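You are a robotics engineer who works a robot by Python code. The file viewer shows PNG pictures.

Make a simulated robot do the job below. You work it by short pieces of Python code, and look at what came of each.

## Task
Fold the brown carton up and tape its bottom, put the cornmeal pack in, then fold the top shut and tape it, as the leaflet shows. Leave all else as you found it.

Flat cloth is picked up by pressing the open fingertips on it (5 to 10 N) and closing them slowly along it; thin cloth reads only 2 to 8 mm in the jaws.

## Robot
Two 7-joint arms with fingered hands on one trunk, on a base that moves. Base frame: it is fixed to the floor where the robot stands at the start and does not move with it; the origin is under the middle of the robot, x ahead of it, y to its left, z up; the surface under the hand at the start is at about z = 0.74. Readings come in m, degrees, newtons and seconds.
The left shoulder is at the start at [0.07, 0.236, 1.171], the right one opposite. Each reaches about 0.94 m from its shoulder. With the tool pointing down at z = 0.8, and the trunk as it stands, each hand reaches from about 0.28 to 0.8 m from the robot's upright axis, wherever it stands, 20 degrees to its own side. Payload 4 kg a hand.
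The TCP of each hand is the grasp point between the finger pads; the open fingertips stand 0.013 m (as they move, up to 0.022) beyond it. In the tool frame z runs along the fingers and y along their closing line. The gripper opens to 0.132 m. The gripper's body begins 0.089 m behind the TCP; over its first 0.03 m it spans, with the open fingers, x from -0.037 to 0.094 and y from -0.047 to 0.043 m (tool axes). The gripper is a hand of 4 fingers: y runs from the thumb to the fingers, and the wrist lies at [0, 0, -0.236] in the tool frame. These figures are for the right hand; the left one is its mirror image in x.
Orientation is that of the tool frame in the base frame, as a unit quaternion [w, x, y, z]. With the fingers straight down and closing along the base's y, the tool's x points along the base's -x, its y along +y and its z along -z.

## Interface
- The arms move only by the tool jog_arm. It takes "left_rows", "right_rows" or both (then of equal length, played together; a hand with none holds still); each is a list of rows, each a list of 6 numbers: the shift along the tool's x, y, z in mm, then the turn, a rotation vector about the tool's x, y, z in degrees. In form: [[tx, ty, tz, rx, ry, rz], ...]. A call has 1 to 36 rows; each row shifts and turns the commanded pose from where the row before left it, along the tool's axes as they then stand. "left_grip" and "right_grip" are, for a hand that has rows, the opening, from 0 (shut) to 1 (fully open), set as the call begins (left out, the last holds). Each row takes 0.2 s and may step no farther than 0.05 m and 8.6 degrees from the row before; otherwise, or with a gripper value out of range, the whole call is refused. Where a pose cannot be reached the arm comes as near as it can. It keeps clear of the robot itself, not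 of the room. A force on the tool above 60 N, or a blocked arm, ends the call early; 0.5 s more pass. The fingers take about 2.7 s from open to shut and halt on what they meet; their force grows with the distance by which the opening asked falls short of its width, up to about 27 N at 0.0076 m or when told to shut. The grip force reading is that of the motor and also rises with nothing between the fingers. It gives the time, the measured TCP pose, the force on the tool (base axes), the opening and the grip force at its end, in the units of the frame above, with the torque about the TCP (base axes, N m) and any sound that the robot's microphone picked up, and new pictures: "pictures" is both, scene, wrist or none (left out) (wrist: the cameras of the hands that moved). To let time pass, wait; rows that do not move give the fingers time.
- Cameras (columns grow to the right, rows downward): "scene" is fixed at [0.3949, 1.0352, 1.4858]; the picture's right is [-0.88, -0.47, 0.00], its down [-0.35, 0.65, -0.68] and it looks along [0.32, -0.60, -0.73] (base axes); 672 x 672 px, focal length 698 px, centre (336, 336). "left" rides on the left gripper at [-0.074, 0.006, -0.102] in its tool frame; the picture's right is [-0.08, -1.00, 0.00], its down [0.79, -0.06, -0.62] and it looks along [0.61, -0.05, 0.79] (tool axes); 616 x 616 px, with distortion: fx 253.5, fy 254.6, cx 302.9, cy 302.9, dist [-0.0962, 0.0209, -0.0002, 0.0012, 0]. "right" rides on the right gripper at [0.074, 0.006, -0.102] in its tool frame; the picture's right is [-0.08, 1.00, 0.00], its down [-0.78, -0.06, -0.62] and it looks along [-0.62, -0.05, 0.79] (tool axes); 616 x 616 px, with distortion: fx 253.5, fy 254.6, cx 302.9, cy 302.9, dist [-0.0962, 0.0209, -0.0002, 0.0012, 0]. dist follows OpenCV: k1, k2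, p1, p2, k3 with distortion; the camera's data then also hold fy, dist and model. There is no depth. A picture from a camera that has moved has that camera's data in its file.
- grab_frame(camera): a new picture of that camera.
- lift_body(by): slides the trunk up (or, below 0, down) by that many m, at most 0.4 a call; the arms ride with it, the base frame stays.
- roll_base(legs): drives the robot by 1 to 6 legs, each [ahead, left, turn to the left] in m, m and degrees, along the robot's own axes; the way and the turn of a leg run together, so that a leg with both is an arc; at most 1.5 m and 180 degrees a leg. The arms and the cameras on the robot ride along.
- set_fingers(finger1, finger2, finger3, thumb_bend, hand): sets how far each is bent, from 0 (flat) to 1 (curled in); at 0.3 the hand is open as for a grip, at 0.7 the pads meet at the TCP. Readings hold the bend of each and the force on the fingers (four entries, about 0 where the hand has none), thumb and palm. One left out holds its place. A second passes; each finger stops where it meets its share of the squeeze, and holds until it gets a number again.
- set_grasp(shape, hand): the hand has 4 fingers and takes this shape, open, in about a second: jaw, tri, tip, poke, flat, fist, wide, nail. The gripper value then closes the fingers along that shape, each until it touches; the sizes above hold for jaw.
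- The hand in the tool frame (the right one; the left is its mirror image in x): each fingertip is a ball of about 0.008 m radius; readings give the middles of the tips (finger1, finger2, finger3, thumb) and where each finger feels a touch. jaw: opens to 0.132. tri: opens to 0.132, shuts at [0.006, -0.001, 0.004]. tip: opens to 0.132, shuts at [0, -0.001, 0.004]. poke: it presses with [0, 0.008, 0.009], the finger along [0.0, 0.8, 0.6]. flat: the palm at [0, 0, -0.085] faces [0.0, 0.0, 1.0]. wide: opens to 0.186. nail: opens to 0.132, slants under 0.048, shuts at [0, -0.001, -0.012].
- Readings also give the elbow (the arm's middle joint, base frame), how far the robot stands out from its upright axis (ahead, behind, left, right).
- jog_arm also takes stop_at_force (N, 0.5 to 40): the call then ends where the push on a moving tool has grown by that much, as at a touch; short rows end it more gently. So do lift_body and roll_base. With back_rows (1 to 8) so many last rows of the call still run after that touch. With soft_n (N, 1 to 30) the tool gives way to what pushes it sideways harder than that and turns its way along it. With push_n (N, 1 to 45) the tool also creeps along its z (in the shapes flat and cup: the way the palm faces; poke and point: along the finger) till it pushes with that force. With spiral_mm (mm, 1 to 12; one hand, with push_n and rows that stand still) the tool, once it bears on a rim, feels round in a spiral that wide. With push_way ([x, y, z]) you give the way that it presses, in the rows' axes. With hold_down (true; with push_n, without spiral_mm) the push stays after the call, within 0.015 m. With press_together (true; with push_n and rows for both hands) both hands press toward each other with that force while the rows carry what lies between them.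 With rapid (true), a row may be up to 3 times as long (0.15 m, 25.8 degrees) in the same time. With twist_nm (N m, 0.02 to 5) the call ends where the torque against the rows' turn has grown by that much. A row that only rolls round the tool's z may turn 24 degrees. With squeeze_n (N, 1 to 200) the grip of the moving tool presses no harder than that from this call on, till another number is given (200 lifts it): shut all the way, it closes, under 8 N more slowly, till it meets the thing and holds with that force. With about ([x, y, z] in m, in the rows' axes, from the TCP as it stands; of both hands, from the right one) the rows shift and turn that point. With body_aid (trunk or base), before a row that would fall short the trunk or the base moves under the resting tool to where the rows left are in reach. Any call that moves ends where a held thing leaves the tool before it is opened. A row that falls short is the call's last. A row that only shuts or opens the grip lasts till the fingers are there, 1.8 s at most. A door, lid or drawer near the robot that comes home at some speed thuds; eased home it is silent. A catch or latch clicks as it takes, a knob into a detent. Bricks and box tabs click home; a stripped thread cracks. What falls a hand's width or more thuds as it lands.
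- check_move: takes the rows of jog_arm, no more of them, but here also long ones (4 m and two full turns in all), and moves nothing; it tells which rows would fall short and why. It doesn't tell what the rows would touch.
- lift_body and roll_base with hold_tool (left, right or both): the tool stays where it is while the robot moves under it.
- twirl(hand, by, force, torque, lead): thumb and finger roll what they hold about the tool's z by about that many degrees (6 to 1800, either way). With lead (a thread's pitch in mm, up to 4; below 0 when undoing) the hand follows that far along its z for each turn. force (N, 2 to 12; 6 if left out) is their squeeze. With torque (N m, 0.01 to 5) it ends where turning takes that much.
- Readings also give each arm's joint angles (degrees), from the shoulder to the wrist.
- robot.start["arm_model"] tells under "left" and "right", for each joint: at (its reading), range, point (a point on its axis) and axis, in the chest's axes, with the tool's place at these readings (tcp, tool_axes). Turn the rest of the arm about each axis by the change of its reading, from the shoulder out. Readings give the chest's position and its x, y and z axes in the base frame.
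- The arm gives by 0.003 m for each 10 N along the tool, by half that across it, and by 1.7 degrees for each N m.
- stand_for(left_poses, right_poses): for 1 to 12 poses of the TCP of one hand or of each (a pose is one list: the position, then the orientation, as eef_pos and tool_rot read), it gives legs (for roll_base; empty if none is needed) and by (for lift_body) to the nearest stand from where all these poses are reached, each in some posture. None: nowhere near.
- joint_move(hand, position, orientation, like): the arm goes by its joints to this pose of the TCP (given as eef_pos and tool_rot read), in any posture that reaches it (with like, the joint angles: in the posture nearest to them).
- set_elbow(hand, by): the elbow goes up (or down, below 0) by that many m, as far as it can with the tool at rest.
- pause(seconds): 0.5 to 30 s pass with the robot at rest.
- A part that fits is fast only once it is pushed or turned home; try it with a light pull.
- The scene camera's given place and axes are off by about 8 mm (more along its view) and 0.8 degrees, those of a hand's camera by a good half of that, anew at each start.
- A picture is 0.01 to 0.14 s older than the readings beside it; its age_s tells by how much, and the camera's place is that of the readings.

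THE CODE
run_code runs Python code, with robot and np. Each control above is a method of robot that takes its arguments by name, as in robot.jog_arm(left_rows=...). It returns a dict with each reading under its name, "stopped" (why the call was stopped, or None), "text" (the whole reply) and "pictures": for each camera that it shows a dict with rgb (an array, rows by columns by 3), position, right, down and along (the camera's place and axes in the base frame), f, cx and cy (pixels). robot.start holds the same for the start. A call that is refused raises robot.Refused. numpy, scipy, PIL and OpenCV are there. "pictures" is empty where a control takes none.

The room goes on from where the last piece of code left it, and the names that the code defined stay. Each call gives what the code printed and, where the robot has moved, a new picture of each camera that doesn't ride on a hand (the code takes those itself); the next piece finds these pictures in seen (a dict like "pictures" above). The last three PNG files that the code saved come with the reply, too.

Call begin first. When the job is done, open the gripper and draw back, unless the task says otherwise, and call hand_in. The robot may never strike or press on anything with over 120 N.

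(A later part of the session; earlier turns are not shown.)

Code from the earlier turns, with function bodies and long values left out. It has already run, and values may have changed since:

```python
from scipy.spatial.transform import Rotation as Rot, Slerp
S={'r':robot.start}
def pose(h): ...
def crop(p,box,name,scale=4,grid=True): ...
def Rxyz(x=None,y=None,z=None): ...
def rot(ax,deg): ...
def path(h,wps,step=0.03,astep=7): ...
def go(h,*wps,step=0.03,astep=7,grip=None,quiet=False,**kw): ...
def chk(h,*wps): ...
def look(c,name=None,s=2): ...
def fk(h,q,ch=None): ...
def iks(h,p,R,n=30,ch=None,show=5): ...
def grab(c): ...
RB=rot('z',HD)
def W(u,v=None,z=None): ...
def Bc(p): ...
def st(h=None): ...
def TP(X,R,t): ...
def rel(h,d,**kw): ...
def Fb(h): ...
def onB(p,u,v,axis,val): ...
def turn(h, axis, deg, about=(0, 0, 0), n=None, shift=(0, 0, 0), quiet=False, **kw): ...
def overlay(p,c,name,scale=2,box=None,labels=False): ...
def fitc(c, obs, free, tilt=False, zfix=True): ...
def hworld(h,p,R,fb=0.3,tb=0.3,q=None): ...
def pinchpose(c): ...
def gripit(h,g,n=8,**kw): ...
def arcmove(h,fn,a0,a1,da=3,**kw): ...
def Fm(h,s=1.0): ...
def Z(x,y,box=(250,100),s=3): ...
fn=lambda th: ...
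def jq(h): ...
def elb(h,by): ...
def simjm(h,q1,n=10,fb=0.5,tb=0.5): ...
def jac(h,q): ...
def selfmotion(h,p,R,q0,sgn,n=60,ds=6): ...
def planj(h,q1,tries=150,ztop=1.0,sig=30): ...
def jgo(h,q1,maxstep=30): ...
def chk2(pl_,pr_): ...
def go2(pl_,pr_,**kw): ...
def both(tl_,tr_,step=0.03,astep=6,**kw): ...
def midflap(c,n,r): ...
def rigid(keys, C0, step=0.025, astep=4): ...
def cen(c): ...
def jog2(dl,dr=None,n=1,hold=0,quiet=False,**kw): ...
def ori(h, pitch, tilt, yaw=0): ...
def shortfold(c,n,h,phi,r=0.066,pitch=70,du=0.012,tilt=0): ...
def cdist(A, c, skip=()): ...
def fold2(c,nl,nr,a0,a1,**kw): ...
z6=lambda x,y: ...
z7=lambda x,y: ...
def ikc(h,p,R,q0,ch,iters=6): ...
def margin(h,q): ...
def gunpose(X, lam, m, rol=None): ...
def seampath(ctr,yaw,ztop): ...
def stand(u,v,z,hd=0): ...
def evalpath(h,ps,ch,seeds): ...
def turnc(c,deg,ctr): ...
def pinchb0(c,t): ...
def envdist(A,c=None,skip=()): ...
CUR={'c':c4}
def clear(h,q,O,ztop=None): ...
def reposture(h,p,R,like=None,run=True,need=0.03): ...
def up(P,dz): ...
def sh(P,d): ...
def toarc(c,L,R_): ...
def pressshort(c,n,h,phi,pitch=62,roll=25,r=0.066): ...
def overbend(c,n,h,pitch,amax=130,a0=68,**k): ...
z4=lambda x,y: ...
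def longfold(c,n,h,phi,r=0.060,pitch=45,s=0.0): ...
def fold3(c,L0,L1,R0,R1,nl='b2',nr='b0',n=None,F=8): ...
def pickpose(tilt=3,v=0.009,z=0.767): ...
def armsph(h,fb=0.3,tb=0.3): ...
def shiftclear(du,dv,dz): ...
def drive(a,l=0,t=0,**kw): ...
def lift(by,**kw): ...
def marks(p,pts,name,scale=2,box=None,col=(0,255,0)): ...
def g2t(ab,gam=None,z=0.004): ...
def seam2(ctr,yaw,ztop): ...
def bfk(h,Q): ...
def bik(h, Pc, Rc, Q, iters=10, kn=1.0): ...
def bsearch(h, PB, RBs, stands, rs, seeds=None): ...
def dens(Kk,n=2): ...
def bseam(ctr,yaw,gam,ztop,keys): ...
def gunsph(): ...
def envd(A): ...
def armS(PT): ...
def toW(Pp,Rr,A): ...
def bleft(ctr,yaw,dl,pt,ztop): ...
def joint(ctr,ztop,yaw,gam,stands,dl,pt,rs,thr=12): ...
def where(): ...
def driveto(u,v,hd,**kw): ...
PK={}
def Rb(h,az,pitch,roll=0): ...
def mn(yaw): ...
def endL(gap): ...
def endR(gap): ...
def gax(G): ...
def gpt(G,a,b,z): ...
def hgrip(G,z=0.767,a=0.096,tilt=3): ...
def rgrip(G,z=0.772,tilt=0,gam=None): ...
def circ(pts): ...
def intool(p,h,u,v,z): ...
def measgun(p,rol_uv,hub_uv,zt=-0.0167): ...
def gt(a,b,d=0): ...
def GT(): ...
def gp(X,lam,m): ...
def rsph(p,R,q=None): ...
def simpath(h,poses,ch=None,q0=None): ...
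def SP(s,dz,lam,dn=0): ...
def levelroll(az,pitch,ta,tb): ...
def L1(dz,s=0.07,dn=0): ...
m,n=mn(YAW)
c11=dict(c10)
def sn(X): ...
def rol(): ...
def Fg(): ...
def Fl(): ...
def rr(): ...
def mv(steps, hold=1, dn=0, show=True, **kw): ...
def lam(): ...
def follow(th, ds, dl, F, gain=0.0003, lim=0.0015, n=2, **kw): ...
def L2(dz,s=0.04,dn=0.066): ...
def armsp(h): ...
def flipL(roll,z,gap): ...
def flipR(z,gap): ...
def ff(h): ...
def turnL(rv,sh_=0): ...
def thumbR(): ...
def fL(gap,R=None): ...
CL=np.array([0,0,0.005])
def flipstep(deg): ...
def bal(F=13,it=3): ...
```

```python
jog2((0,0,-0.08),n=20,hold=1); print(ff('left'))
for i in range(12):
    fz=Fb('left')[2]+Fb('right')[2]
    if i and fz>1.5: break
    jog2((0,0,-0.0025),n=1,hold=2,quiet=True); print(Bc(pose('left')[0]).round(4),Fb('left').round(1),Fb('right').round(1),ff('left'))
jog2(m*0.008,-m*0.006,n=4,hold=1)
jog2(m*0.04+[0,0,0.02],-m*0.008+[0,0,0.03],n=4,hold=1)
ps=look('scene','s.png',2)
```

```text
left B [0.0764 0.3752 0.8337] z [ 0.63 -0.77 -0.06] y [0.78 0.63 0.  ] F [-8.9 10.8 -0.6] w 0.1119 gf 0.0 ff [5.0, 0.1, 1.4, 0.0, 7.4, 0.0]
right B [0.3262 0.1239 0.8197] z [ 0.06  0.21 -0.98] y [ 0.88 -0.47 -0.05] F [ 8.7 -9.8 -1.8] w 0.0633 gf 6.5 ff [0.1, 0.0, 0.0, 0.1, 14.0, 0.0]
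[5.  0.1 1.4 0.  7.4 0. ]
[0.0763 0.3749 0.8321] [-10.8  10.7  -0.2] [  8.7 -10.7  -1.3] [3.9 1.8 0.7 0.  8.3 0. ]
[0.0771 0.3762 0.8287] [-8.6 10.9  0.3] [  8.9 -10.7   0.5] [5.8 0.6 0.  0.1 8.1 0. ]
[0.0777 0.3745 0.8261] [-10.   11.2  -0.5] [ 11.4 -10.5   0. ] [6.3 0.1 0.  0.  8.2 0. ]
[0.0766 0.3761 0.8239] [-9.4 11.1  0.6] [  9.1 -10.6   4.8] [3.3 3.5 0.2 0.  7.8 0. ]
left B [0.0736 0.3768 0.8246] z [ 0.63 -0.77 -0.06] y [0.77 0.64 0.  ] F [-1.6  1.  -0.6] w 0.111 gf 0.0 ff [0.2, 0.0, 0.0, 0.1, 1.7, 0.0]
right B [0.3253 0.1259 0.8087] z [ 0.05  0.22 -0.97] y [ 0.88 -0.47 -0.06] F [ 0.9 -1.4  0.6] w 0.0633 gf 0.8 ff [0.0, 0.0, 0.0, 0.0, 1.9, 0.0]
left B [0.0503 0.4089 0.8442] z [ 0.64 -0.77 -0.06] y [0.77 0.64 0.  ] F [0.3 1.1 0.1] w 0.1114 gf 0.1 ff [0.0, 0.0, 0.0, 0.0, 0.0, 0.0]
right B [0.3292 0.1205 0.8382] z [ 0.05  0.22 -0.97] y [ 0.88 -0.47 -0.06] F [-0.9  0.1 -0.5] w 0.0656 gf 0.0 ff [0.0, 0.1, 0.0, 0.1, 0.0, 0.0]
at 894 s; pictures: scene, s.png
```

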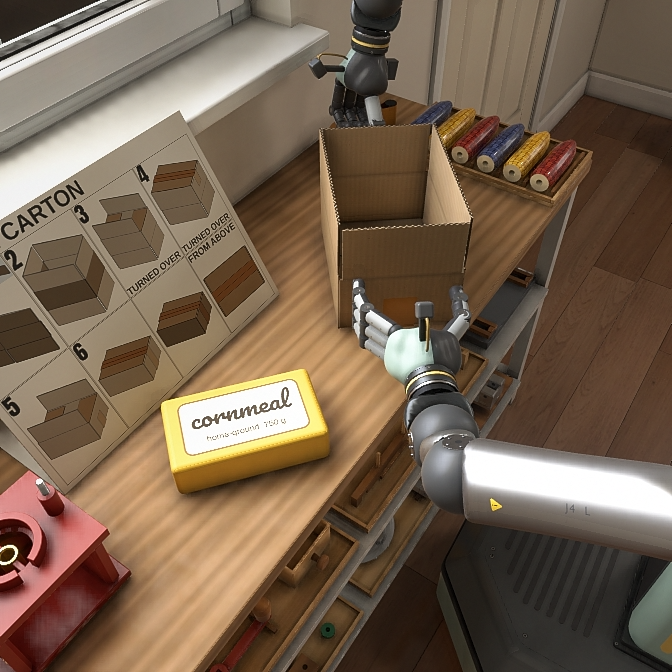

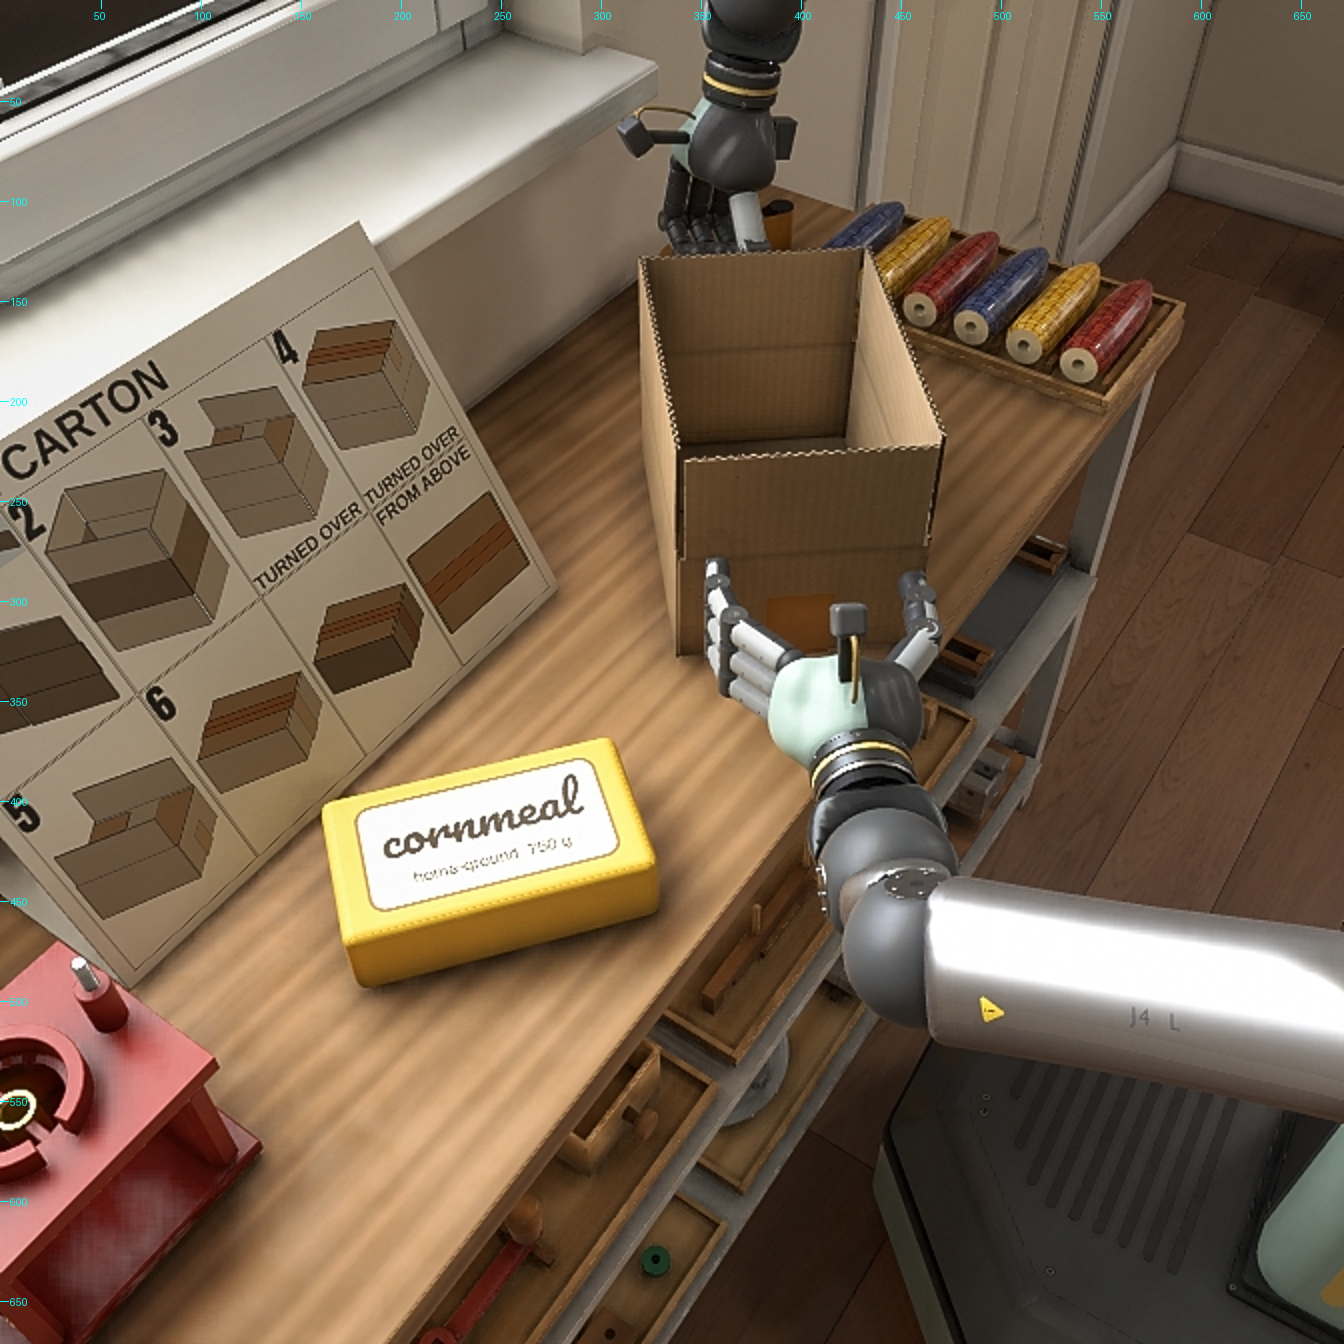

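```python
psU=ps
crop(psU,(300,110,490,340),'s.png',6)
rel('right',(0,-0.07,0.06),quiet=True)
PKC=np.array([0.1327,0.6536,0.771]); PKY=52.0
def down(yawcam,pitch=90): return rot('z',yawcam)@rot('y',pitch)@Rxyz(x=[0,0,-1],z=[1,0,0])   # left hand, camera toward yawcam (bench axes)
rs=np.random.RandomState(4); N=6000
stands=np.c_[rs.uniform(-0.52,-0.33,N),rs.uniform(0.1,0.55,N),rs.uniform(1.25,1.46,N),rs.uniform(-20,20,N)]
y0=rs.choice([52.,-128.],N); y1=y0+rs.choice([77.,-103.],N)
kp=np.array([PKC,PKC+[0,0,0.1],PKC+[0,0,0.21],[0.14,0.52,0.985],[0.148,0.40,0.985],[0.155,0.275,0.985],[0.155,0.275,0.88],[0.155,0.275,0.78]]); kt=np.array([0,0,0,0.33,0.67,1,1,1])
yy=y0[:,None]+(y1-y0)[:,None]*kt
Rm=Rot.from_euler('ZY',np.c_[yy.ravel(),np.full(yy.size,90.)],degrees=True).as_matrix().reshape(N,-1,3,3)@Rxyz(x=[0,0,-1],z=[1,0,0])
Ql,Ml,PTl=bsearch('left',np.tile(kp,(N,1,1)),Rm,stands,rs); sc=Ml.min(1)
for i in np.argsort(-sc)[:20]: print(round(sc[i]),y0[i],y1[i],stands[i].round(2),Ql[i,0].round(),Ql[i,2].round(),Ql[i,5].round(),Ql[i,-1].round())
print(jq('left'))
```

```text
18 -128.0 -231.0 [ -0.42   0.24   1.46 -17.81] [  53.   55. -115.   55.  -32.   10.   81.] [  76.   80. -105.   89.  -62.   -2.   78.] [  85.   33. -113.   88.  -65.   -3.   22.] [  62.   18. -115.   51.  -47.   -2.    5.]
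18 -128.0 -231.0 [ -0.4    0.13   1.46 -10.69] [  49.   44. -113.   27.  -34.   26.   65.] [  74.   75. -101.   73.  -63.    4.   62.] [  84.   40. -111.   92.  -65.   -5.   11.] [  61.   25. -113.   56.  -47.   -4.   -5.]
16 52.0 129.0 [-0.33  0.14  1.44 15.03] [  61.   19. -126.   25.  -42.   23. -118.] [  86.   44. -112.   71.  -66.    5. -114.] [  86.    7. -111.   82.  -68.   -0.   10.] [  62.   -6. -119.   44.  -53.   -2.  -10.]
15 -128.0 -231.0 [ -0.48   0.17   1.4  -10.27] [  60.   37. -129.   22.  -36.   35.   74.] [  90.   63. -114.   63.  -69.   11.   64.] [  95.   27. -121.   77.  -63.   11.   10.] [  69.   14. -120.   42.  -51.   10.   -4.]
14 52.0 129.0 [-0.42  0.19  1.4   2.93] [  64.   29. -118.   31.  -48.   19. -116.] [  90.   50. -113.   70.  -69.    8. -109.] [  91.   10. -113.   72.  -68.    8.   10.] [  67.   -5. -122.   34.  -54.    9.   -5.]
14 52.0 129.0 [-0.41  0.33  1.34 -4.19] [  84.   41. -133.   78.  -43.    4.  -83.] [ 106.   54. -122.   98.  -70.    7.  -82.] [ 100.    1. -117.   73.  -67.   18.   27.] [  75.   -8. -123.   45.  -57.   10.   14.]
13 52.0 129.0 [-0.41  0.2   1.42  4.66] [  63.   27. -115.   33.  -48.   15. -116.] [  88.   49. -110.   73.  -68.    5. -107.] [  89.    7. -112.   72.  -69.    6.   11.] [  64.  -10. -123.   29.  -54.    9.   -7.]
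13 52.0 129.0 [ -0.49   0.21   1.39 -10.29] [  63.   38. -119.   29.  -45.   25. -110.] [  91.   60. -113.   67.  -70.    9. -110.] [  92.   21. -114.   68.  -69.   10.    8.] [  68.    3. -123.   27.  -53.   17.   -4.]
13 -128.0 -231.0 [-0.41  0.16  1.36 11.37] [  69.   19. -126.   25.  -50.   26.   63.] [  95.   38. -116.   63.  -71.   14.   67.] [ 101.    1. -123.   73.  -61.   19.   12.] [  72.   -9. -125.   40.  -55.   11.   -5.]
13 52.0 129.0 [-0.35  0.17  1.38 13.03] [  66.   32. -109.   47.  -53.    6. -121.] [  93.   47. -112.   78.  -71.    6. -109.] [  95.    5. -114.   85.  -67.    7.   16.] [  71.   -3. -121.   56.  -55.   -0.    1.]
13 52.0 -51.0 [-0.35  0.26  1.44 -8.12] [  52.   55. -102.   69.  -42.   -6. -106.] [ 73.  74. -95. 100. -69.  -8. -95.] [  90.   18. -117.   93.  -63.   -1. -149.] [  70.    5. -131.   61.  -43.    0. -159.]
13 52.0 129.0 [-0.35  0.14  1.35 15.82] [  71.   30. -113.   46.  -55.    9. -121.] [  98.   42. -117.   74.  -71.   12. -111.] [ 100.    5. -114.   86.  -67.   12.   15.] [  76.   -3. -122.   62.  -56.    2.    2.]
13 -128.0 -231.0 [-0.4   0.12  1.37  8.88] [  66.   22. -134.   20.  -42.   35.   66.] [  93.   44. -116.   60.  -71.   14.   60.] [ 100.   11. -122.   80.  -62.   15.   10.] [  73.    2. -123.   50.  -54.    7.   -5.]
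13 52.0 129.0 [-0.4   0.23  1.38 -0.57] [  66.   44. -110.   60.  -50.    2. -108.] [  93.   59. -111.   87.  -71.    3.  -99.] [  95.   11. -114.   82.  -68.    8.   21.] [  71.    1. -121.   52.  -54.    3.    6.]
13 52.0 129.0 [ -0.47   0.11   1.39 -18.01] [  54.   50. -127.   22.  -29.   40. -105.] [  92.   77. -116.   59.  -69.   13. -125.] [  93.   50. -112.   88.  -70.    3.    5.] [  69.   36. -114.   61.  -50.    2.   -4.]
13 52.0 129.0 [-0.33  0.13  1.42 17.98] [  62.   15. -134.   20.  -40.   31. -115.] [  88.   40. -113.   67.  -67.    8. -117.] [  89.    5. -112.   82.  -68.    2.    8.] [  65.   -6. -120.   47.  -54.   -1.  -10.]
13 -128.0 -231.0 [ -0.5    0.14   1.38 -19.4 ] [  56.   49. -127.   22.  -33.   40.   74.] [  93.   75. -115.   57.  -71.   13.   56.] [  98.   45. -120.   83.  -66.    9.    7.] [  71.   33. -118.   56.  -50.    7.   -2.]
13 52.0 -51.0 [ -0.37   0.24   1.43 -14.69] [  50.   62. -103.   69.  -38.   -1. -105.] [ 69.  84. -93.  99. -67.  -6. -99.] [  89.   31. -114.   97.  -66.   -4. -151.] [  71.   16. -130.   68.  -42.   -2. -159.]
13 -128.0 -231.0 [-0.36  0.11  1.44 -6.4 ] [ 47.  50. -94.  36. -46.  12.  50.] [ 66.  77. -87.  76. -70.  -0.  58.] [  86.   41. -110.   99.  -68.   -6.   13.] [  63.   28. -114.   68.  -48.   -9.   -3.]
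12 52.0 129.0 [-0.43  0.16  1.41 -7.2 ] [  58.   44. -108.   35.  -47.   17. -120.] [  85.   67. -105.   72.  -71.    4. -115.] [  90.   29. -111.   84.  -69.    3.   11.] [  68.   17. -116.   53.  -52.    1.   -2.]
[-24.4  22.4  -3.4  92.2 -45.4  27.2  86.3]
at 895 s; pictures: scene, s.png
```

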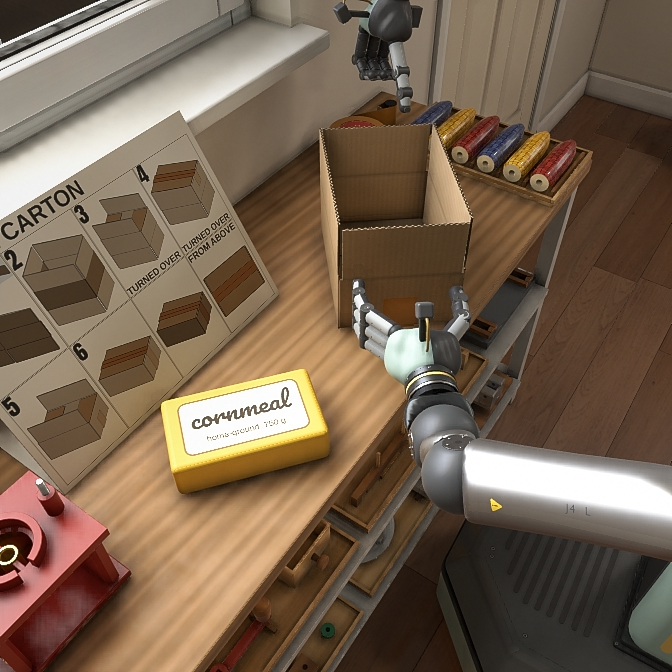

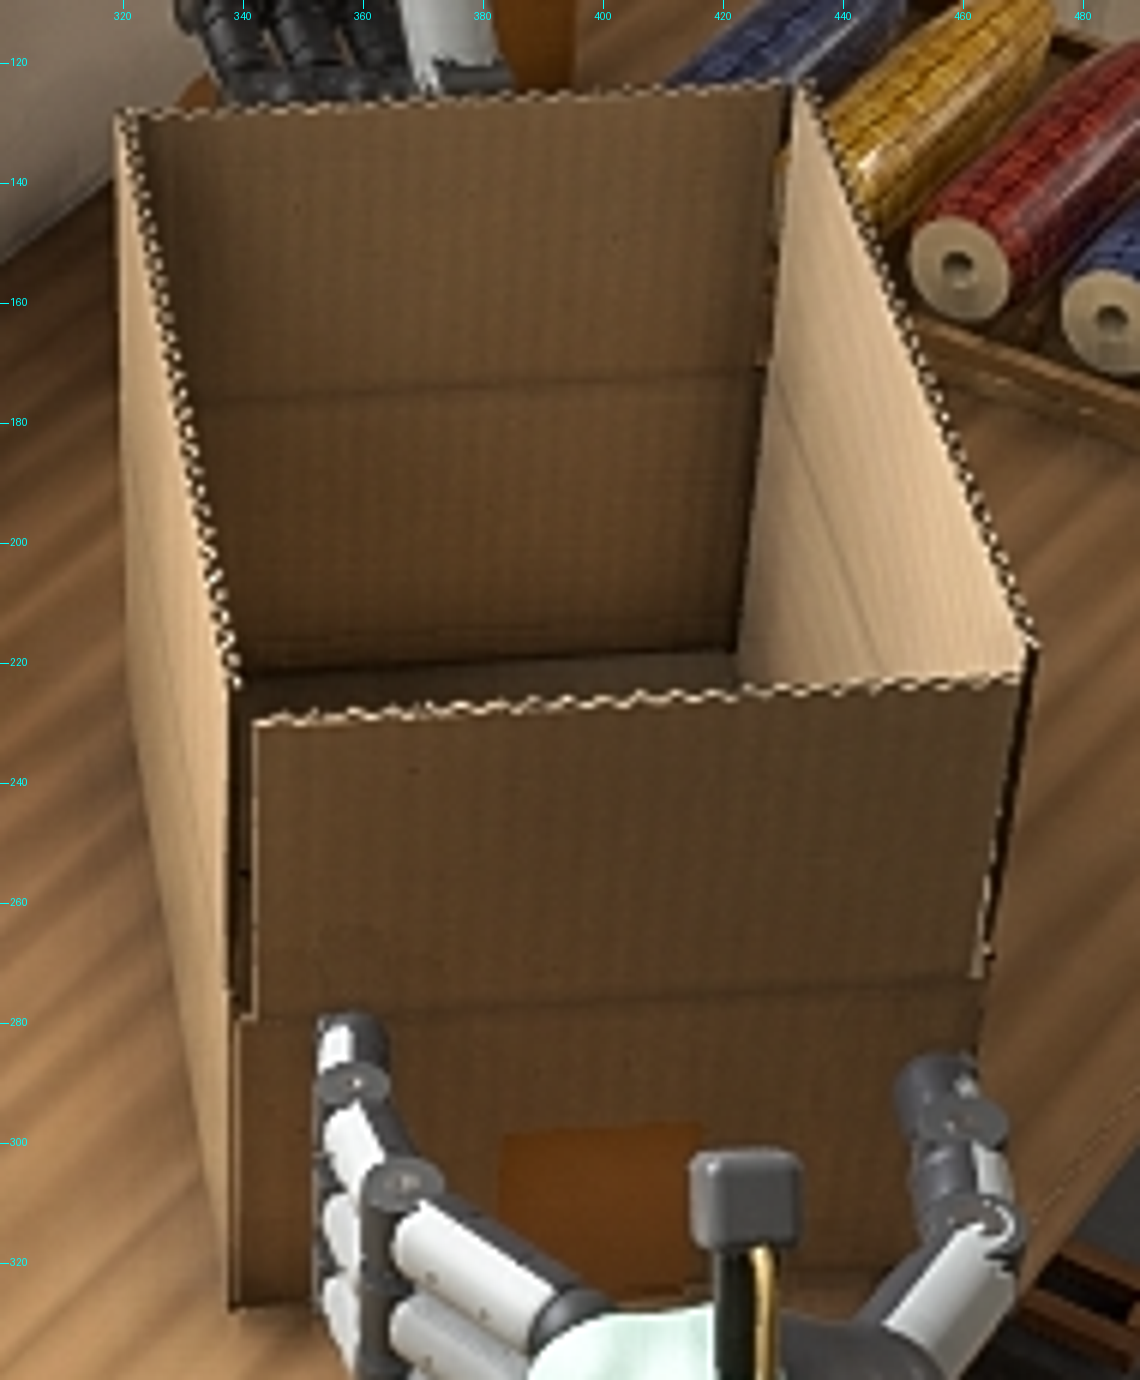

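```python
c12=dict(c11); c12.update(H=0.099,L=0.244,W=0.174,b0=0,b1=0,b2=0,b3=0,t0=90,t1=90,t2=90,t3=90,o=np.r_[c11['o'][:2],0.742],g=0.004)
c12=fitc(c12,[(psU,'b2e0',320.5,129),(psU,'b2e1',338.5,224),(psU,'b0e1',433,124),(psU,'b0e0',471.5,217),(psU,'b3e0',342,230),(psU,'b3e1',469.5,222.5),(psU,'bc3',338.5,279),(psU,'bc0',464.5,272),(psU,'tc3',338.5,327),(psU,'bc1',427,171)],['b0','b2','b3','th']); CUR['c']=c12
print(cen(c12))
rs=np.random.RandomState(5); N=6000
stands=np.c_[rs.uniform(-0.6,-0.33,N),rs.uniform(0.1,0.45,N),rs.uniform(1.18,1.255,N),rs.uniform(-20,20,N)]
y0=rs.choice([52.,-128.],N); y1=y0+rs.choice([77.,-103.],N)
kp=np.array([PKC+[0,0,0.07],PKC,[0.14,0.52,0.775],[0.148,0.40,0.775],[0.155,0.275,0.775]]); kt=np.array([0,0,0.33,0.67,1])
yy=y0[:,None]+(y1-y0)[:,None]*kt
Rm=Rot.from_euler('ZY',np.c_[yy.ravel(),np.full(yy.size,90.)],degrees=True).as_matrix().reshape(N,-1,3,3)@Rxyz(x=[0,0,-1],z=[1,0,0])
Ql,Ml,PTl=bsearch('left',np.tile(kp,(N,1,1)),Rm,stands,rs); sc=Ml.min(1)
for i in np.argsort(-sc)[:14]: print(round(sc[i]),y0[i],y1[i],stands[i].round(2),Ql[i,0].round(),Ql[i,1].round(),Ql[i,-1].round())
print()
for i in [j for j in np.argsort(-sc) if Ql[j,0,5]<-50][:8]: print(round(sc[i]),y0[i],y1[i],stands[i].round(2),Ql[i,0].round(),Ql[i,1].round(),Ql[i,-1].round())
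```

```text
res [0.5 2.4 0.1 2.5 0.5 0.7 1.4 1.5 0.5 1.1]
o [0.0166 0.3108 0.742 ] x [ 0.6627 -0.7488 -0.    ] z [ 0. -0.  1.] {'b0': 0.3699, 'b2': 0.7068, 'b3': -1.7223, 'th': 87.9221}
[0.1646 0.2747 0.7915]
20 -128.0 -231.0 [ -0.6    0.19   1.25 -14.26] [ 50.  33.  27.  36. -35. -94. -31.] [ 51.  34.  20.  22. -22. -80. -41.] [ 58.   8.  -4.  24. -45. -79. -88.]
19 -128.0 -51.0 [-0.54  0.17  1.25 -4.63] [ 52.  27.  23.  36. -49. -94. -19.] [ 52.  28.  14.  26. -35. -81. -29.] [ 44.  -4.  -4.  49.  -2. -93.  52.]
18 -128.0 -231.0 [-0.54  0.14  1.25 -2.58] [ 52.  24.  20.  38. -24. -94. -43.] [ 56.  26.  14.  20. -14. -80. -50.] [ 53.   1.  -5.  33. -50. -84. -86.]
18 -128.0 -231.0 [-0.35  0.19  1.25 13.19] [  97.   43. -120.   80.  -66.    9.   76.] [  88.   40. -119.   73.  -60.    7.   74.] [  89.   -2. -121.   75.  -60.    7.   15.]
18 52.0 -51.0 [ -0.58   0.21   1.25 -13.33] [ 49.  25.  15.  42.  39. -97.  87.] [ 51.  24.  23.  29.  31. -82.  92.] [ 48.  -0.  -0.  42.   5. -89.  48.]
18 -128.0 -231.0 [-0.34  0.19  1.24 13.5 ] [  97.   45. -120.   84.  -66.    8.   78.] [  88.   42. -119.   77.  -60.    5.   76.] [  89.   -1. -120.   79.  -60.    5.   17.]
18 -128.0 -231.0 [ -0.56   0.13   1.25 -14.83] [ 45.  37.  35.  39. -38. -96. -35.] [ 45.  39.  27.  26. -27. -82. -42.] [ 45.  10.  15.  46. -63. -94. -81.]
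18 -128.0 -231.0 [-0.48  0.11  1.25  3.57] [ 50.  22.  23.  42. -40. -97. -32.] [ 50.  24.  14.  30. -32. -83. -37.] [ 45.  -4.  -0.  46. -63. -93. -78.]
18 -128.0 -231.0 [-0.45  0.14  1.25  6.16] [  91.   37. -122.   48.  -66.   21.   62.] [  82.   32. -122.   37.  -60.   23.   60.] [  86.    3. -124.   56.  -59.   16.    1.]
18 -128.0 -231.0 [-0.44  0.28  1.25 -3.7 ] [  96.   52. -119.   82.  -66.    7.   86.] [  86.   49. -118.   76.  -60.    5.   84.] [  87.    0. -123.   58.  -60.   14.   16.]
18 -128.0 -51.0 [-0.54  0.17  1.25 -6.19] [ 49.  26.  29.  41. -53. -97. -16.] [ 47.  29.  18.  31. -42. -83. -23.] [ 41.  -3.  -3.  53.  -6. -95.  55.]
17 -128.0 -231.0 [-0.54  0.14  1.2  -1.1 ] [ 60.  26.  20.  32. -43. -98. -26.] [ 58.  26.  13.  24. -31. -85. -35.] [ 58.  -1.  -1.  31. -61. -90. -78.]
17 -128.0 -231.0 [-0.59  0.21  1.24 -7.11] [ 52.  21.  16.  42.   4. -97. -61.] [ 54.  22.  16.  28.   3. -84. -60.] [  61.   -3.   -6.   19.  -21.  -80. -108.]
17 -128.0 -231.0 [-0.46  0.16  1.25  3.61] [  93.   40. -122.   53.  -67.   20.   65.] [  83.   36. -121.   44.  -61.   21.   63.] [  87.    3. -124.   55.  -59.   17.    3.]

20 -128.0 -231.0 [ -0.6    0.19   1.25 -14.26] [ 50.  33.  27.  36. -35. -94. -31.] [ 51.  34.  20.  22. -22. -80. -41.] [ 58.   8.  -4.  24. -45. -79. -88.]
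19 -128.0 -51.0 [-0.54  0.17  1.25 -4.63] [ 52.  27.  23.  36. -49. -94. -19.] [ 52.  28.  14.  26. -35. -81. -29.] [ 44.  -4.  -4.  49.  -2. -93.  52.]
18 -128.0 -231.0 [-0.54  0.14  1.25 -2.58] [ 52.  24.  20.  38. -24. -94. -43.] [ 56.  26.  14.  20. -14. -80. -50.] [ 53.   1.  -5.  33. -50. -84. -86.]
18 52.0 -51.0 [ -0.58   0.21   1.25 -13.33] [ 49.  25.  15.  42.  39. -97.  87.] [ 51.  24.  23.  29.  31. -82.  92.] [ 48.  -0.  -0.  42.   5. -89.  48.]
18 -128.0 -231.0 [ -0.56   0.13   1.25 -14.83] [ 45.  37.  35.  39. -38. -96. -35.] [ 45.  39.  27.  26. -27. -82. -42.] [ 45.  10.  15.  46. -63. -94. -81.]
18 -128.0 -231.0 [-0.48  0.11  1.25  3.57] [ 50.  22.  23.  42. -40. -97. -32.] [ 50.  24.  14.  30. -32. -83. -37.] [ 45.  -4.  -0.  46. -63. -93. -78.]
18 -128.0 -51.0 [-0.54  0.17  1.25 -6.19] [ 49.  26.  29.  41. -53. -97. -16.] [ 47.  29.  18.  31. -42. -83. -23.] [ 41.  -3.  -3.  53.  -6. -95.  55.]
17 -128.0 -231.0 [-0.54  0.14  1.2  -1.1 ] [ 60.  26.  20.  32. -43. -98. -26.] [ 58.  26.  13.  24. -31. -85. -35.] [ 58.  -1.  -1.  31. -61. -90. -78.]
at 895 s; pictures: none, as the robot has not moved
```

```python
rel('right',(-0.03,-0.04,0.10),quiet=True); print(jq('right'))
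gripit('left',1.0,n=3)
go('left',(W(0.02,0.47,0.90),Rb('left',-48,10)),(W(0.16,0.58,0.98),Rb('left',-25,35)))
driveto(-0.52,0.22,-8)
st()
PP=80
def pkpose(dz,yaw=PKY,c=PKC): return TP(np.array(c)+[0,0,dz],Rb('left',yaw,PP),[0,-0.001,0.005])
wl=[(W(0.10,0.60,0.97),Rb('left',10,55)),pkpose(0.17)]
ps_=path('left',wl,0.05,14)
for (p_,R_),(q,mg) in zip(ps_,simpath('left',ps_)): print(Bc(p_).round(3),q.round(),round(mg),envdist(hworld('left',p_,R_,0.3,0.3,q),c12))
chk('left',*wl)
```

```text
[ 89.9  46.2 -96.9  76.6 -73.5  10.1 153.1]
left B [0.05   0.409  0.8443] z [ 0.64 -0.77 -0.06] y [0.77 0.64 0.  ] F [ 0.4 -0.3 -0.3] w 0.1319 gf 0.0 ff [0.0, 0.0, 0.0, 0.0, 0.1, 0.0]
left B [0.161  0.5794 0.9823] z [ 0.74 -0.35 -0.57] y [0.43 0.9  0.  ] F [ 0.4 -0.1 -0.5] w 0.1319 gf 0.0 ff [0.1, 0.1, 0.0, 0.1, 0.1, 0.0]
base at [-0.337  0.273] hd 3.1 chest z 1.3444
base [-0.5166  0.2204  0.    ] -14.6
base at [-0.517  0.22 ] hd -8.0 chest z 1.3447
left B [0.0314 0.4244 0.9804] z [ 0.66 -0.48 -0.57] y [0.59 0.81 0.  ] F [-0.8 -0.1 -0.4] w 0.1319 gf 0.0 ff [0.0, 0.0, 0.0, 0.0, 0.0, 0.0]
right B [ 0.0565 -0.1599  1.0008] z [ 0.09  0.2  -0.98] y [ 0.77 -0.63 -0.06] F [ 0.2  0.3 -0.9] w 0.0656 gf 0.0 ff [0.1, 0.0, 0.0, 0.0, 0.1, 0.0]
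[0.049 0.468 0.978] [-15.  40.  16. 123. -53. -32. 151.] 21 (0.071, 'b3', 27)
[0.066 0.512 0.975] [ -9.  35.  19. 120. -64. -43. 160.] 12 (0.078, 'b3', 27)
[0.083 0.556 0.973] [  2.  28.  24. 114. -79. -56. 168.] 4 (0.087, 'b3', 27)
[0.1  0.6  0.97] [ 18.  12.  38. 103. -84. -79. 170.] -72 (0.107, 'b3', 27)
[0.108 0.613 0.964] [ 24.   1.  46. 100. -77. -96. 146.] 7 (0.118, 'b3', 27)
[0.116 0.627 0.958] [ 24.   6.  39.  96. -55. -99. 143.] 16 (0.134, 'pack', 18)
[0.124 0.64  0.952] [  25.   11.   32.   90.  -35. -103.  139.] 12 (0.131, 'pack', 18)
[0.131 0.654 0.946] [  29.   15.   25.   81.  -18. -105.  137.] 10 (0.129, 'pack', 18)
5 rows: left hand would fall short: row 3, 4, 5 (row 3: joint 5, 7 at its end (1 is at the shoulder); short by 0.02 m and 6.0 degrees; another posture of the arm reaches the last pose; with body_aid the robot looks for a place from which the rows are in reach)
left fingertips at the last pose, as now bent (base frame): [[0.687, 0.702, 0.945], [0.671, 0.686, 0.941], [0.655, 0.67, 0.937], [0.778, 0.581, 0.942]]
at 903 s; pictures: scene
```

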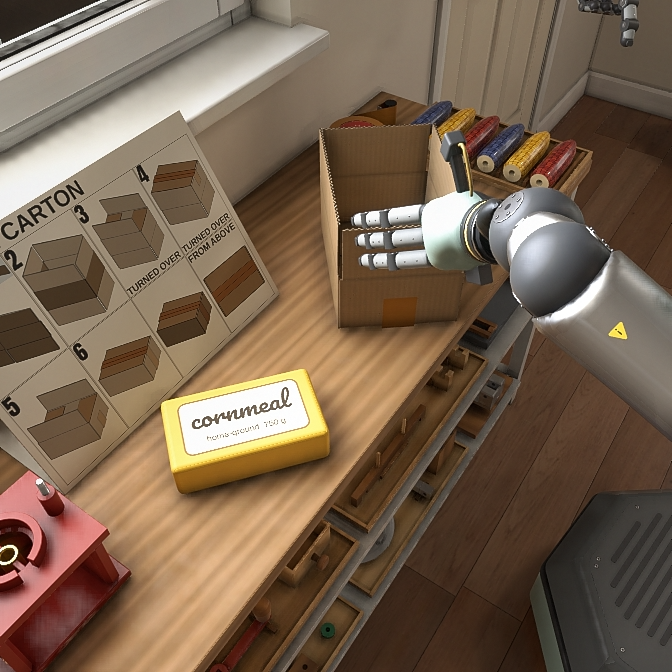

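```python
def jpath(h,q1,n=12,q0=None):
    q0=jq(h) if q0 is None else q0; p0,R0_=pose(h); pf,Rf_=fk(h,q0)[:2]; out=[]
    for t in np.linspace(0,1,n+1)[1:]:
        q=q0+(np.array(q1)-q0)*t; p,R=fk(h,q)[:2]; out.append((p+(p0-pf)*(1-t),R,q))
    return out
tgt=pkpose(0.14); sols=iks('left',*tgt,n=25,show=8); print(jq('left'))
q1,e=ikc('left',*tgt,np.array([35,20,15,70,15,-100,110.]),None,10); print(q1.round(),e)
jp=jpath('left',q1,10)
for p_,R_,q in jp: print(Bc(p_).round(3),(RB.T@R_)[:,2].round(2),q.round(),envdist(hworld('left',p_,R_,0.3,0.3,q),c12))
r=chk('left',*[x[:2] for x in jp])
```

```text
19 [ 86.  -4. 108.  70.  62.   1.  -8.] elbow [0.49 0.41 1.31]
18 [ 82.  -4. 101.  69.  66.  -3.  -4.] elbow [0.49 0.4  1.29]
14 [  26.   16.   23.   79.  -10. -101.  132.] elbow [0.35 0.55 1.06]
14 [  26.   19.   13.   78.   22. -101.  109.] elbow [0.35 0.56 1.07]
14 [100.   4. 133.  75.  39.  16. -25.] elbow [0.5  0.44 1.38]
13 [  27.   20.    8.   75.   39. -102.   96.] elbow [0.36 0.56 1.07]
13 [78. -5. 94. 67. 71. -9. -0.] elbow [0.49 0.4  1.27]
13 [  29.   21.    4.   73.   50. -102.   88.] elbow [0.37 0.56 1.08]
[-17.6  36.9  15.3 124.1 -51.8 -24.7 140.6]
[  26.   18.   14.   78.   19. -101.  111.] 8.986655804060839e-05
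[0.088 0.475 0.989] [ 0.77 -0.31 -0.55] [-13.  35.  15. 120. -45. -32. 138.] (0.06, 'b3', 27)
[0.129 0.529 0.995] [ 0.83 -0.14 -0.54] [ -9.  33.  15. 115. -38. -40. 135.] (0.065, 'b3', 27)
[0.157 0.581 0.997] [ 0.83  0.03 -0.55] [ -5.  31.  15. 110. -30. -48. 132.] (0.095, 'b3', 27)
[0.172 0.628 0.993] [ 0.79  0.18 -0.58] [ -0.  30.  15. 106. -23. -55. 129.] (0.141, 'b3', 28)
[0.177 0.666 0.984] [ 0.71  0.3  -0.64] [  4.  28.  15. 101. -16. -63. 126.] (0.131, 'mill', 0)
[0.173 0.692 0.97 ] [ 0.6   0.36 -0.71] [  8.  26.  14.  97.  -9. -70. 123.] (0.106, 'mill', 0)
[0.164 0.703 0.953] [ 0.48  0.38 -0.79] [ 13.  24.  14.  92.  -2. -78. 120.] (0.096, 'mill', 0)
[0.153 0.7   0.937] [ 0.35  0.35 -0.87] [ 17.  22.  14.  87.   5. -86. 117.] (0.102, 'mill', 0)
[0.141 0.683 0.924] [ 0.22  0.26 -0.94] [ 22.  20.  14.  83.  12. -93. 114.] (0.104, 'pack', 18)
[0.131 0.654 0.916] [ 0.11  0.14 -0.98] [  26.   18.   14.   78.   19. -101.  111.] (0.099, 'pack', 18)
10 rows: every row is in reach
left fingertips at the last pose, as now bent (base frame): [[0.687, 0.702, 0.915], [0.671, 0.686, 0.911], [0.655, 0.67, 0.907], [0.777, 0.581, 0.912]]
at 903 s; pictures: scene
```

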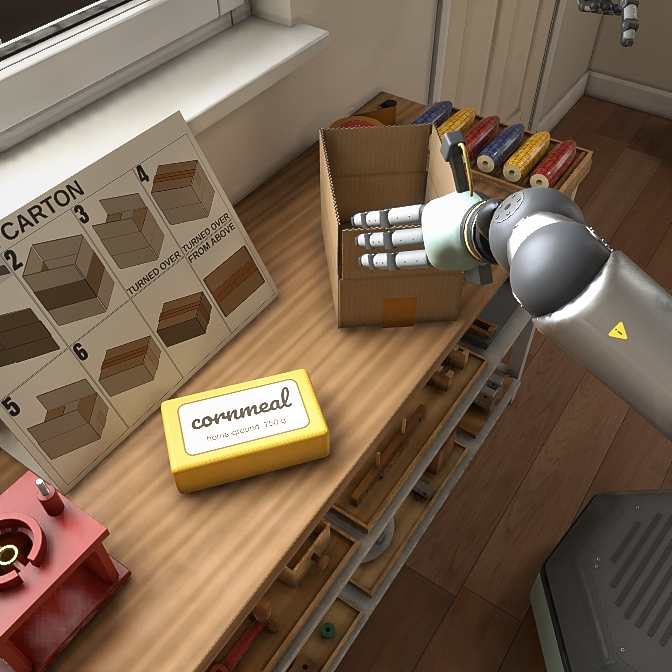

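```python
go('left',*[x[:2] for x in jp],step=0.03,astep=7); print(jq('left'))
pl=grab('left'); marks(pl,[PK[k] for k in 'ABCD']+[np.r_[PKC[:2],0.797]],'l.png',2)
```

```text
left B [0.1317 0.6519 0.916 ] z [ 0.11  0.13 -0.98] y [-0.79  0.62 -0.01] F [1.1 0.7 0.3] w 0.1319 gf 0.0 ff [0.1, 0.0, 0.1, 0.0, 0.1, 0.1]
[  25.9   15.    25.2   80.4  -16.7 -101.5  137.2]
at 908 s; pictures: scene, l.png
```

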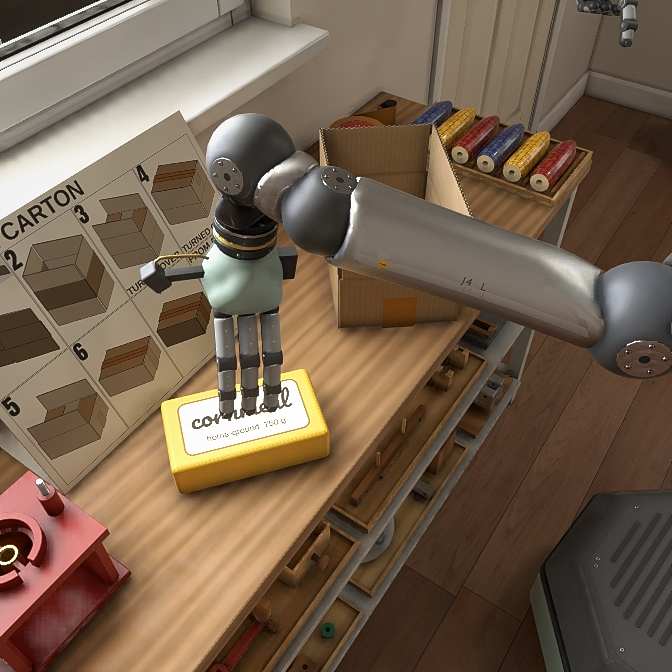

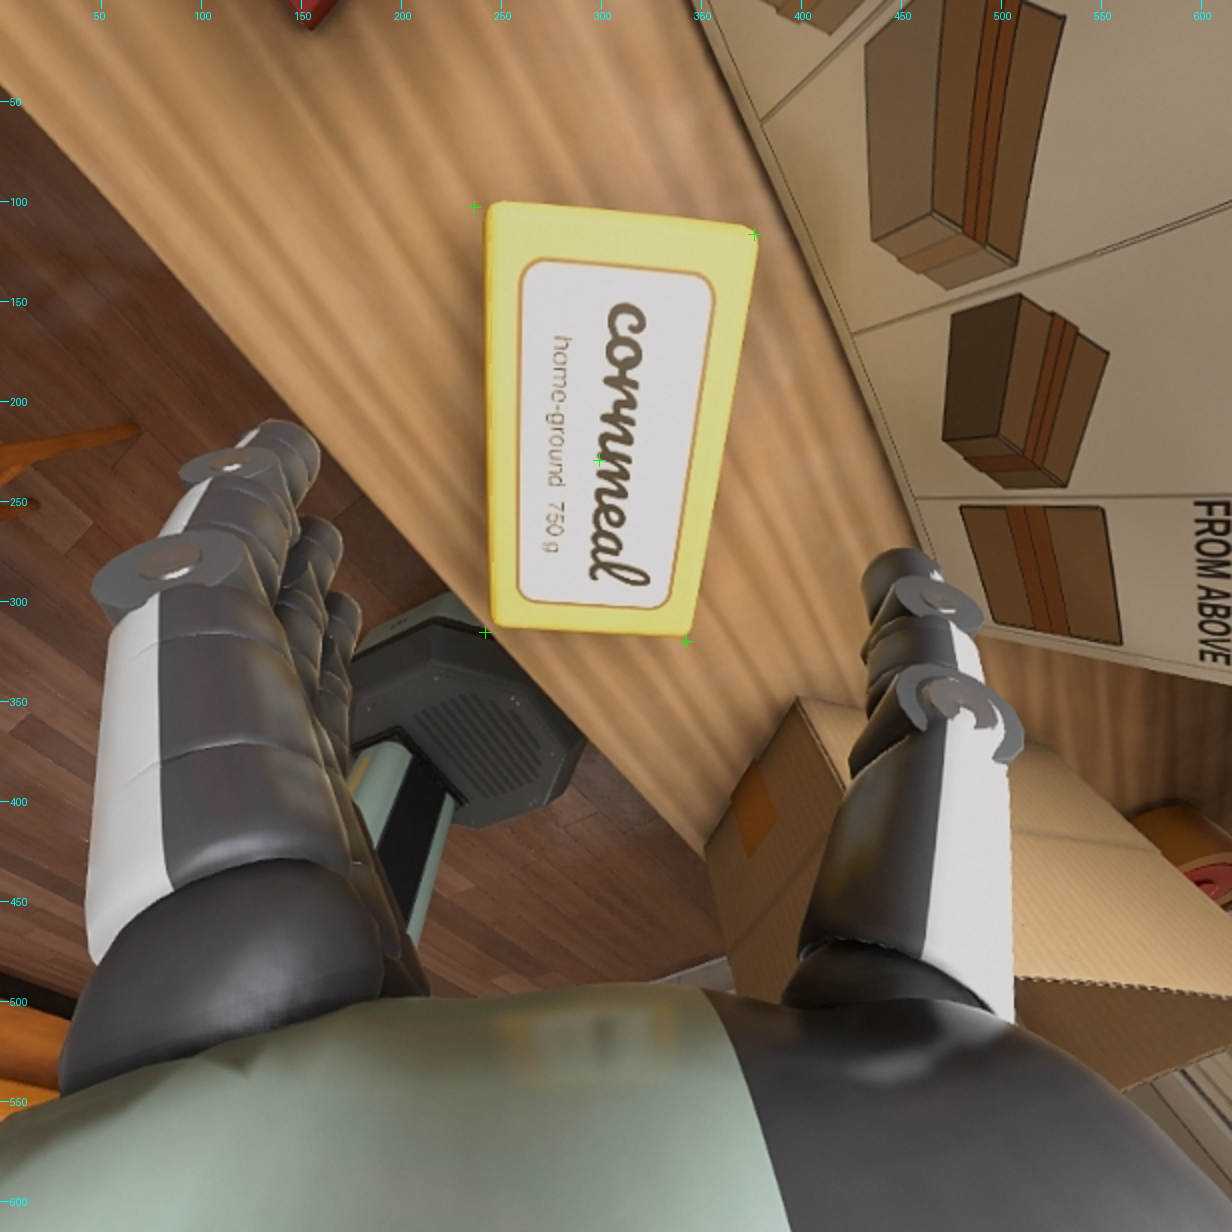

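```python
Cn=np.array([onB(pl,*uv,2,0.796) for uv in [(242.5,98.5),(380,113),(344,318),(245,313)]]); d=Cn[0]+Cn[1]-Cn[2]-Cn[3]; e=Cn[0]+Cn[3]-Cn[1]-Cn[2]
print(Cn.mean(0),np.linalg.norm(d)/2,np.linalg.norm(e)/2,np.degrees(np.arctan2(d[1],d[0])))
PKC=np.r_[Cn.mean(0)[:2],0.773]; PKY=np.degrees(np.arctan2(d[1],d[0]))
go('left',pkpose(0.135,PKY,PKC),quiet=True)
lift(-0.085)
go('left',pkpose(0.03,PKY,PKC),step=0.01,quiet=True)
go('left',pkpose(0,PKY,PKC),step=0.008,stop_at_force=5); print(jq('left'))
if not S['r']['stopped']:
    gripit('left',0,n=5,squeeze_n=200); print(S['r']['left_fingertips'],S['r'].get('left_touch'))
    rel('left',(0,0,0.015),step=0.005); print(Fm('left',0.7),S['r']['left_torque'])
pl=look('left','l.png',1)
```

```text
[0.1363 0.6542 0.796 ] 0.18698976928607397 0.10615997523766828 51.440265266550504
chest [-0.5124  0.2204  1.2598]
left B [0.1358 0.6535 0.7786] z [ 0.1   0.13 -0.99] y [-0.78  0.62  0.  ] F [-0.5  0.2  0.1] w 0.1319 gf 0.0 ff [0.0, 0.0, 0.0, 0.1, 0.0, 0.0]
[ 25.2  16.4  23.3  72.4 -19.3 -93.8 141. ]
left B [0.136  0.6534 0.779 ] z [ 0.1   0.13 -0.99] y [-0.78  0.62  0.  ] F [ 0.6 -0.2  0.7] w 0.1081 gf 27.1 ff [8.4, 8.5, 9.3, 0.0, 26.7, 0.0]
[[-0.0235, 0.0623, 0.0062], [-0.0006, 0.0617, 0.0061], [0.0232, 0.0622, 0.0058], [-0.0004, -0.0605, 0.0039]] [[-0.0222, 0.0569, 0.0059], [0.0005, 0.0572, 0.0058], [0.0226, 0.0568, 0.0061], [0.0002, -0.0531, 0.0041]]
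left B [0.1359 0.6538 0.7937] z [ 0.1   0.13 -0.99] y [-0.78  0.62  0.  ] F [-0.2  0.1 -7.2] w 0.1079 gf 27.0 ff [8.6, 8.7, 9.4, 0.0, 26.7, 0.0]
[ 0.4  0.1 -7.9] [0.04, -0.02, 0.06]
at 917 s; pictures: scene, l.png
```

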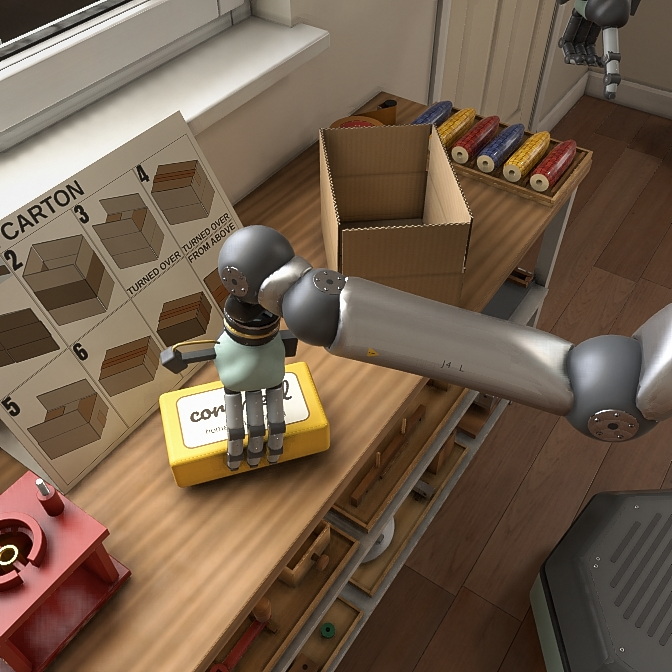

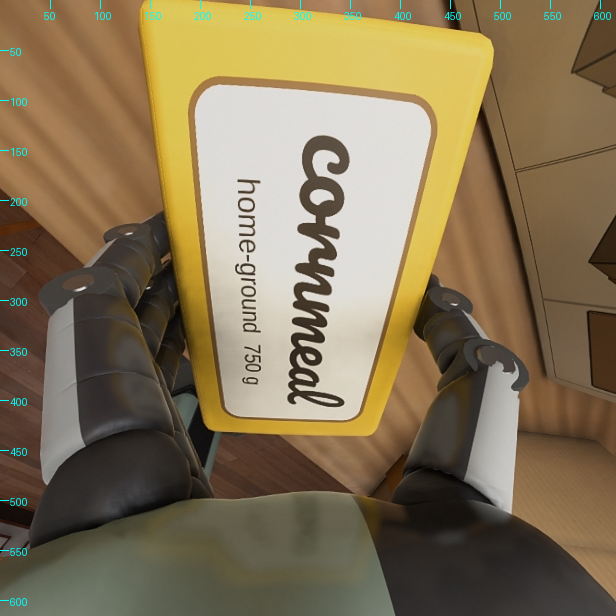

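```python
lift(0.19)
rel('left',(0,0,0.012),quiet=True)
z0=Bc(pose('left')[0])[2]-0.005; print(z0)
CY=np.degrees(np.arctan2(c12['R'][1,0],c12['R'][0,0])); cc=cen(c12); print(CY,cc)
def pk(xy,z,yaw): return TP(np.r_[xy[:2],z],Rb('left',yaw,PP),[0,-0.001,0.005])
wl=[pk((0.14,0.53),z0,15),pk((0.152,0.40),z0,-18),pk(cc,z0,CY)]
ps_=path('left',wl,0.06,15)
for (p_,R_),(q,mg) in zip(ps_,simpath('left',ps_)): print(Bc(p_).round(3),q.round(),round(mg))
r=chk('left',*wl,pk(cc,z0-0.03,CY))
if 'every row' in r['text']:
    go('left',*wl,step=0.02,astep=5); print(jq('left'))
pl=grab('left'); overlay(pl,c12,'l.png',2)
```

```text
chest [-0.5093  0.2213  1.4477]
0.9895999999999999
-48.49012029960123 [0.1646 0.2747 0.7915]
[0.137 0.612 0.995] [ 25.  12.  22.  80. -15. -98. 127.] 17
[0.138 0.572 0.995] [ 24.   9.  20.  83. -15. -99. 117.] 16
[0.139 0.531 0.995] [ 23.   6.  19.  85. -15. -99. 108.] 16
[0.143 0.488 0.995] [ 23.   4.  16.  85. -15. -99. 100.] 16
[0.147 0.444 0.995] [ 24.   1.  14.  85. -15. -99.  93.] 16
[0.151 0.401 0.995] [ 25.  -1.  11.  83. -16. -99.  85.] 16
[0.156 0.359 0.995] [ 27.  -3.   9.  80. -16. -98.  79.] 17
[0.16  0.318 0.995] [ 29.  -5.   6.  77. -16. -97.  72.] 18
[0.165 0.276 0.995] [ 32.  -7.   4.  72. -17. -96.  66.] 16
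7 rows: every row is in reach
left fingertips at the last pose, as now bent (base frame): [[0.779, 0.271, 0.963], [0.766, 0.29, 0.959], [0.753, 0.308, 0.955], [0.666, 0.22, 0.961]]
left B [0.1685 0.2767 0.9952] z [ 0.12 -0.13 -0.98] y [0.74 0.67 0.01] F [ 0.4 -0.1 -7.5] w 0.1078 gf 27.1 ff [8.4, 8.7, 9.5, 0.0, 26.7, 0.0]
  off by 0.0038 0.5
[ 35.8  -6.3  10.5  66.2 -51.1 -95.4  94.9]
at 926 s; pictures: scene, l.png
```

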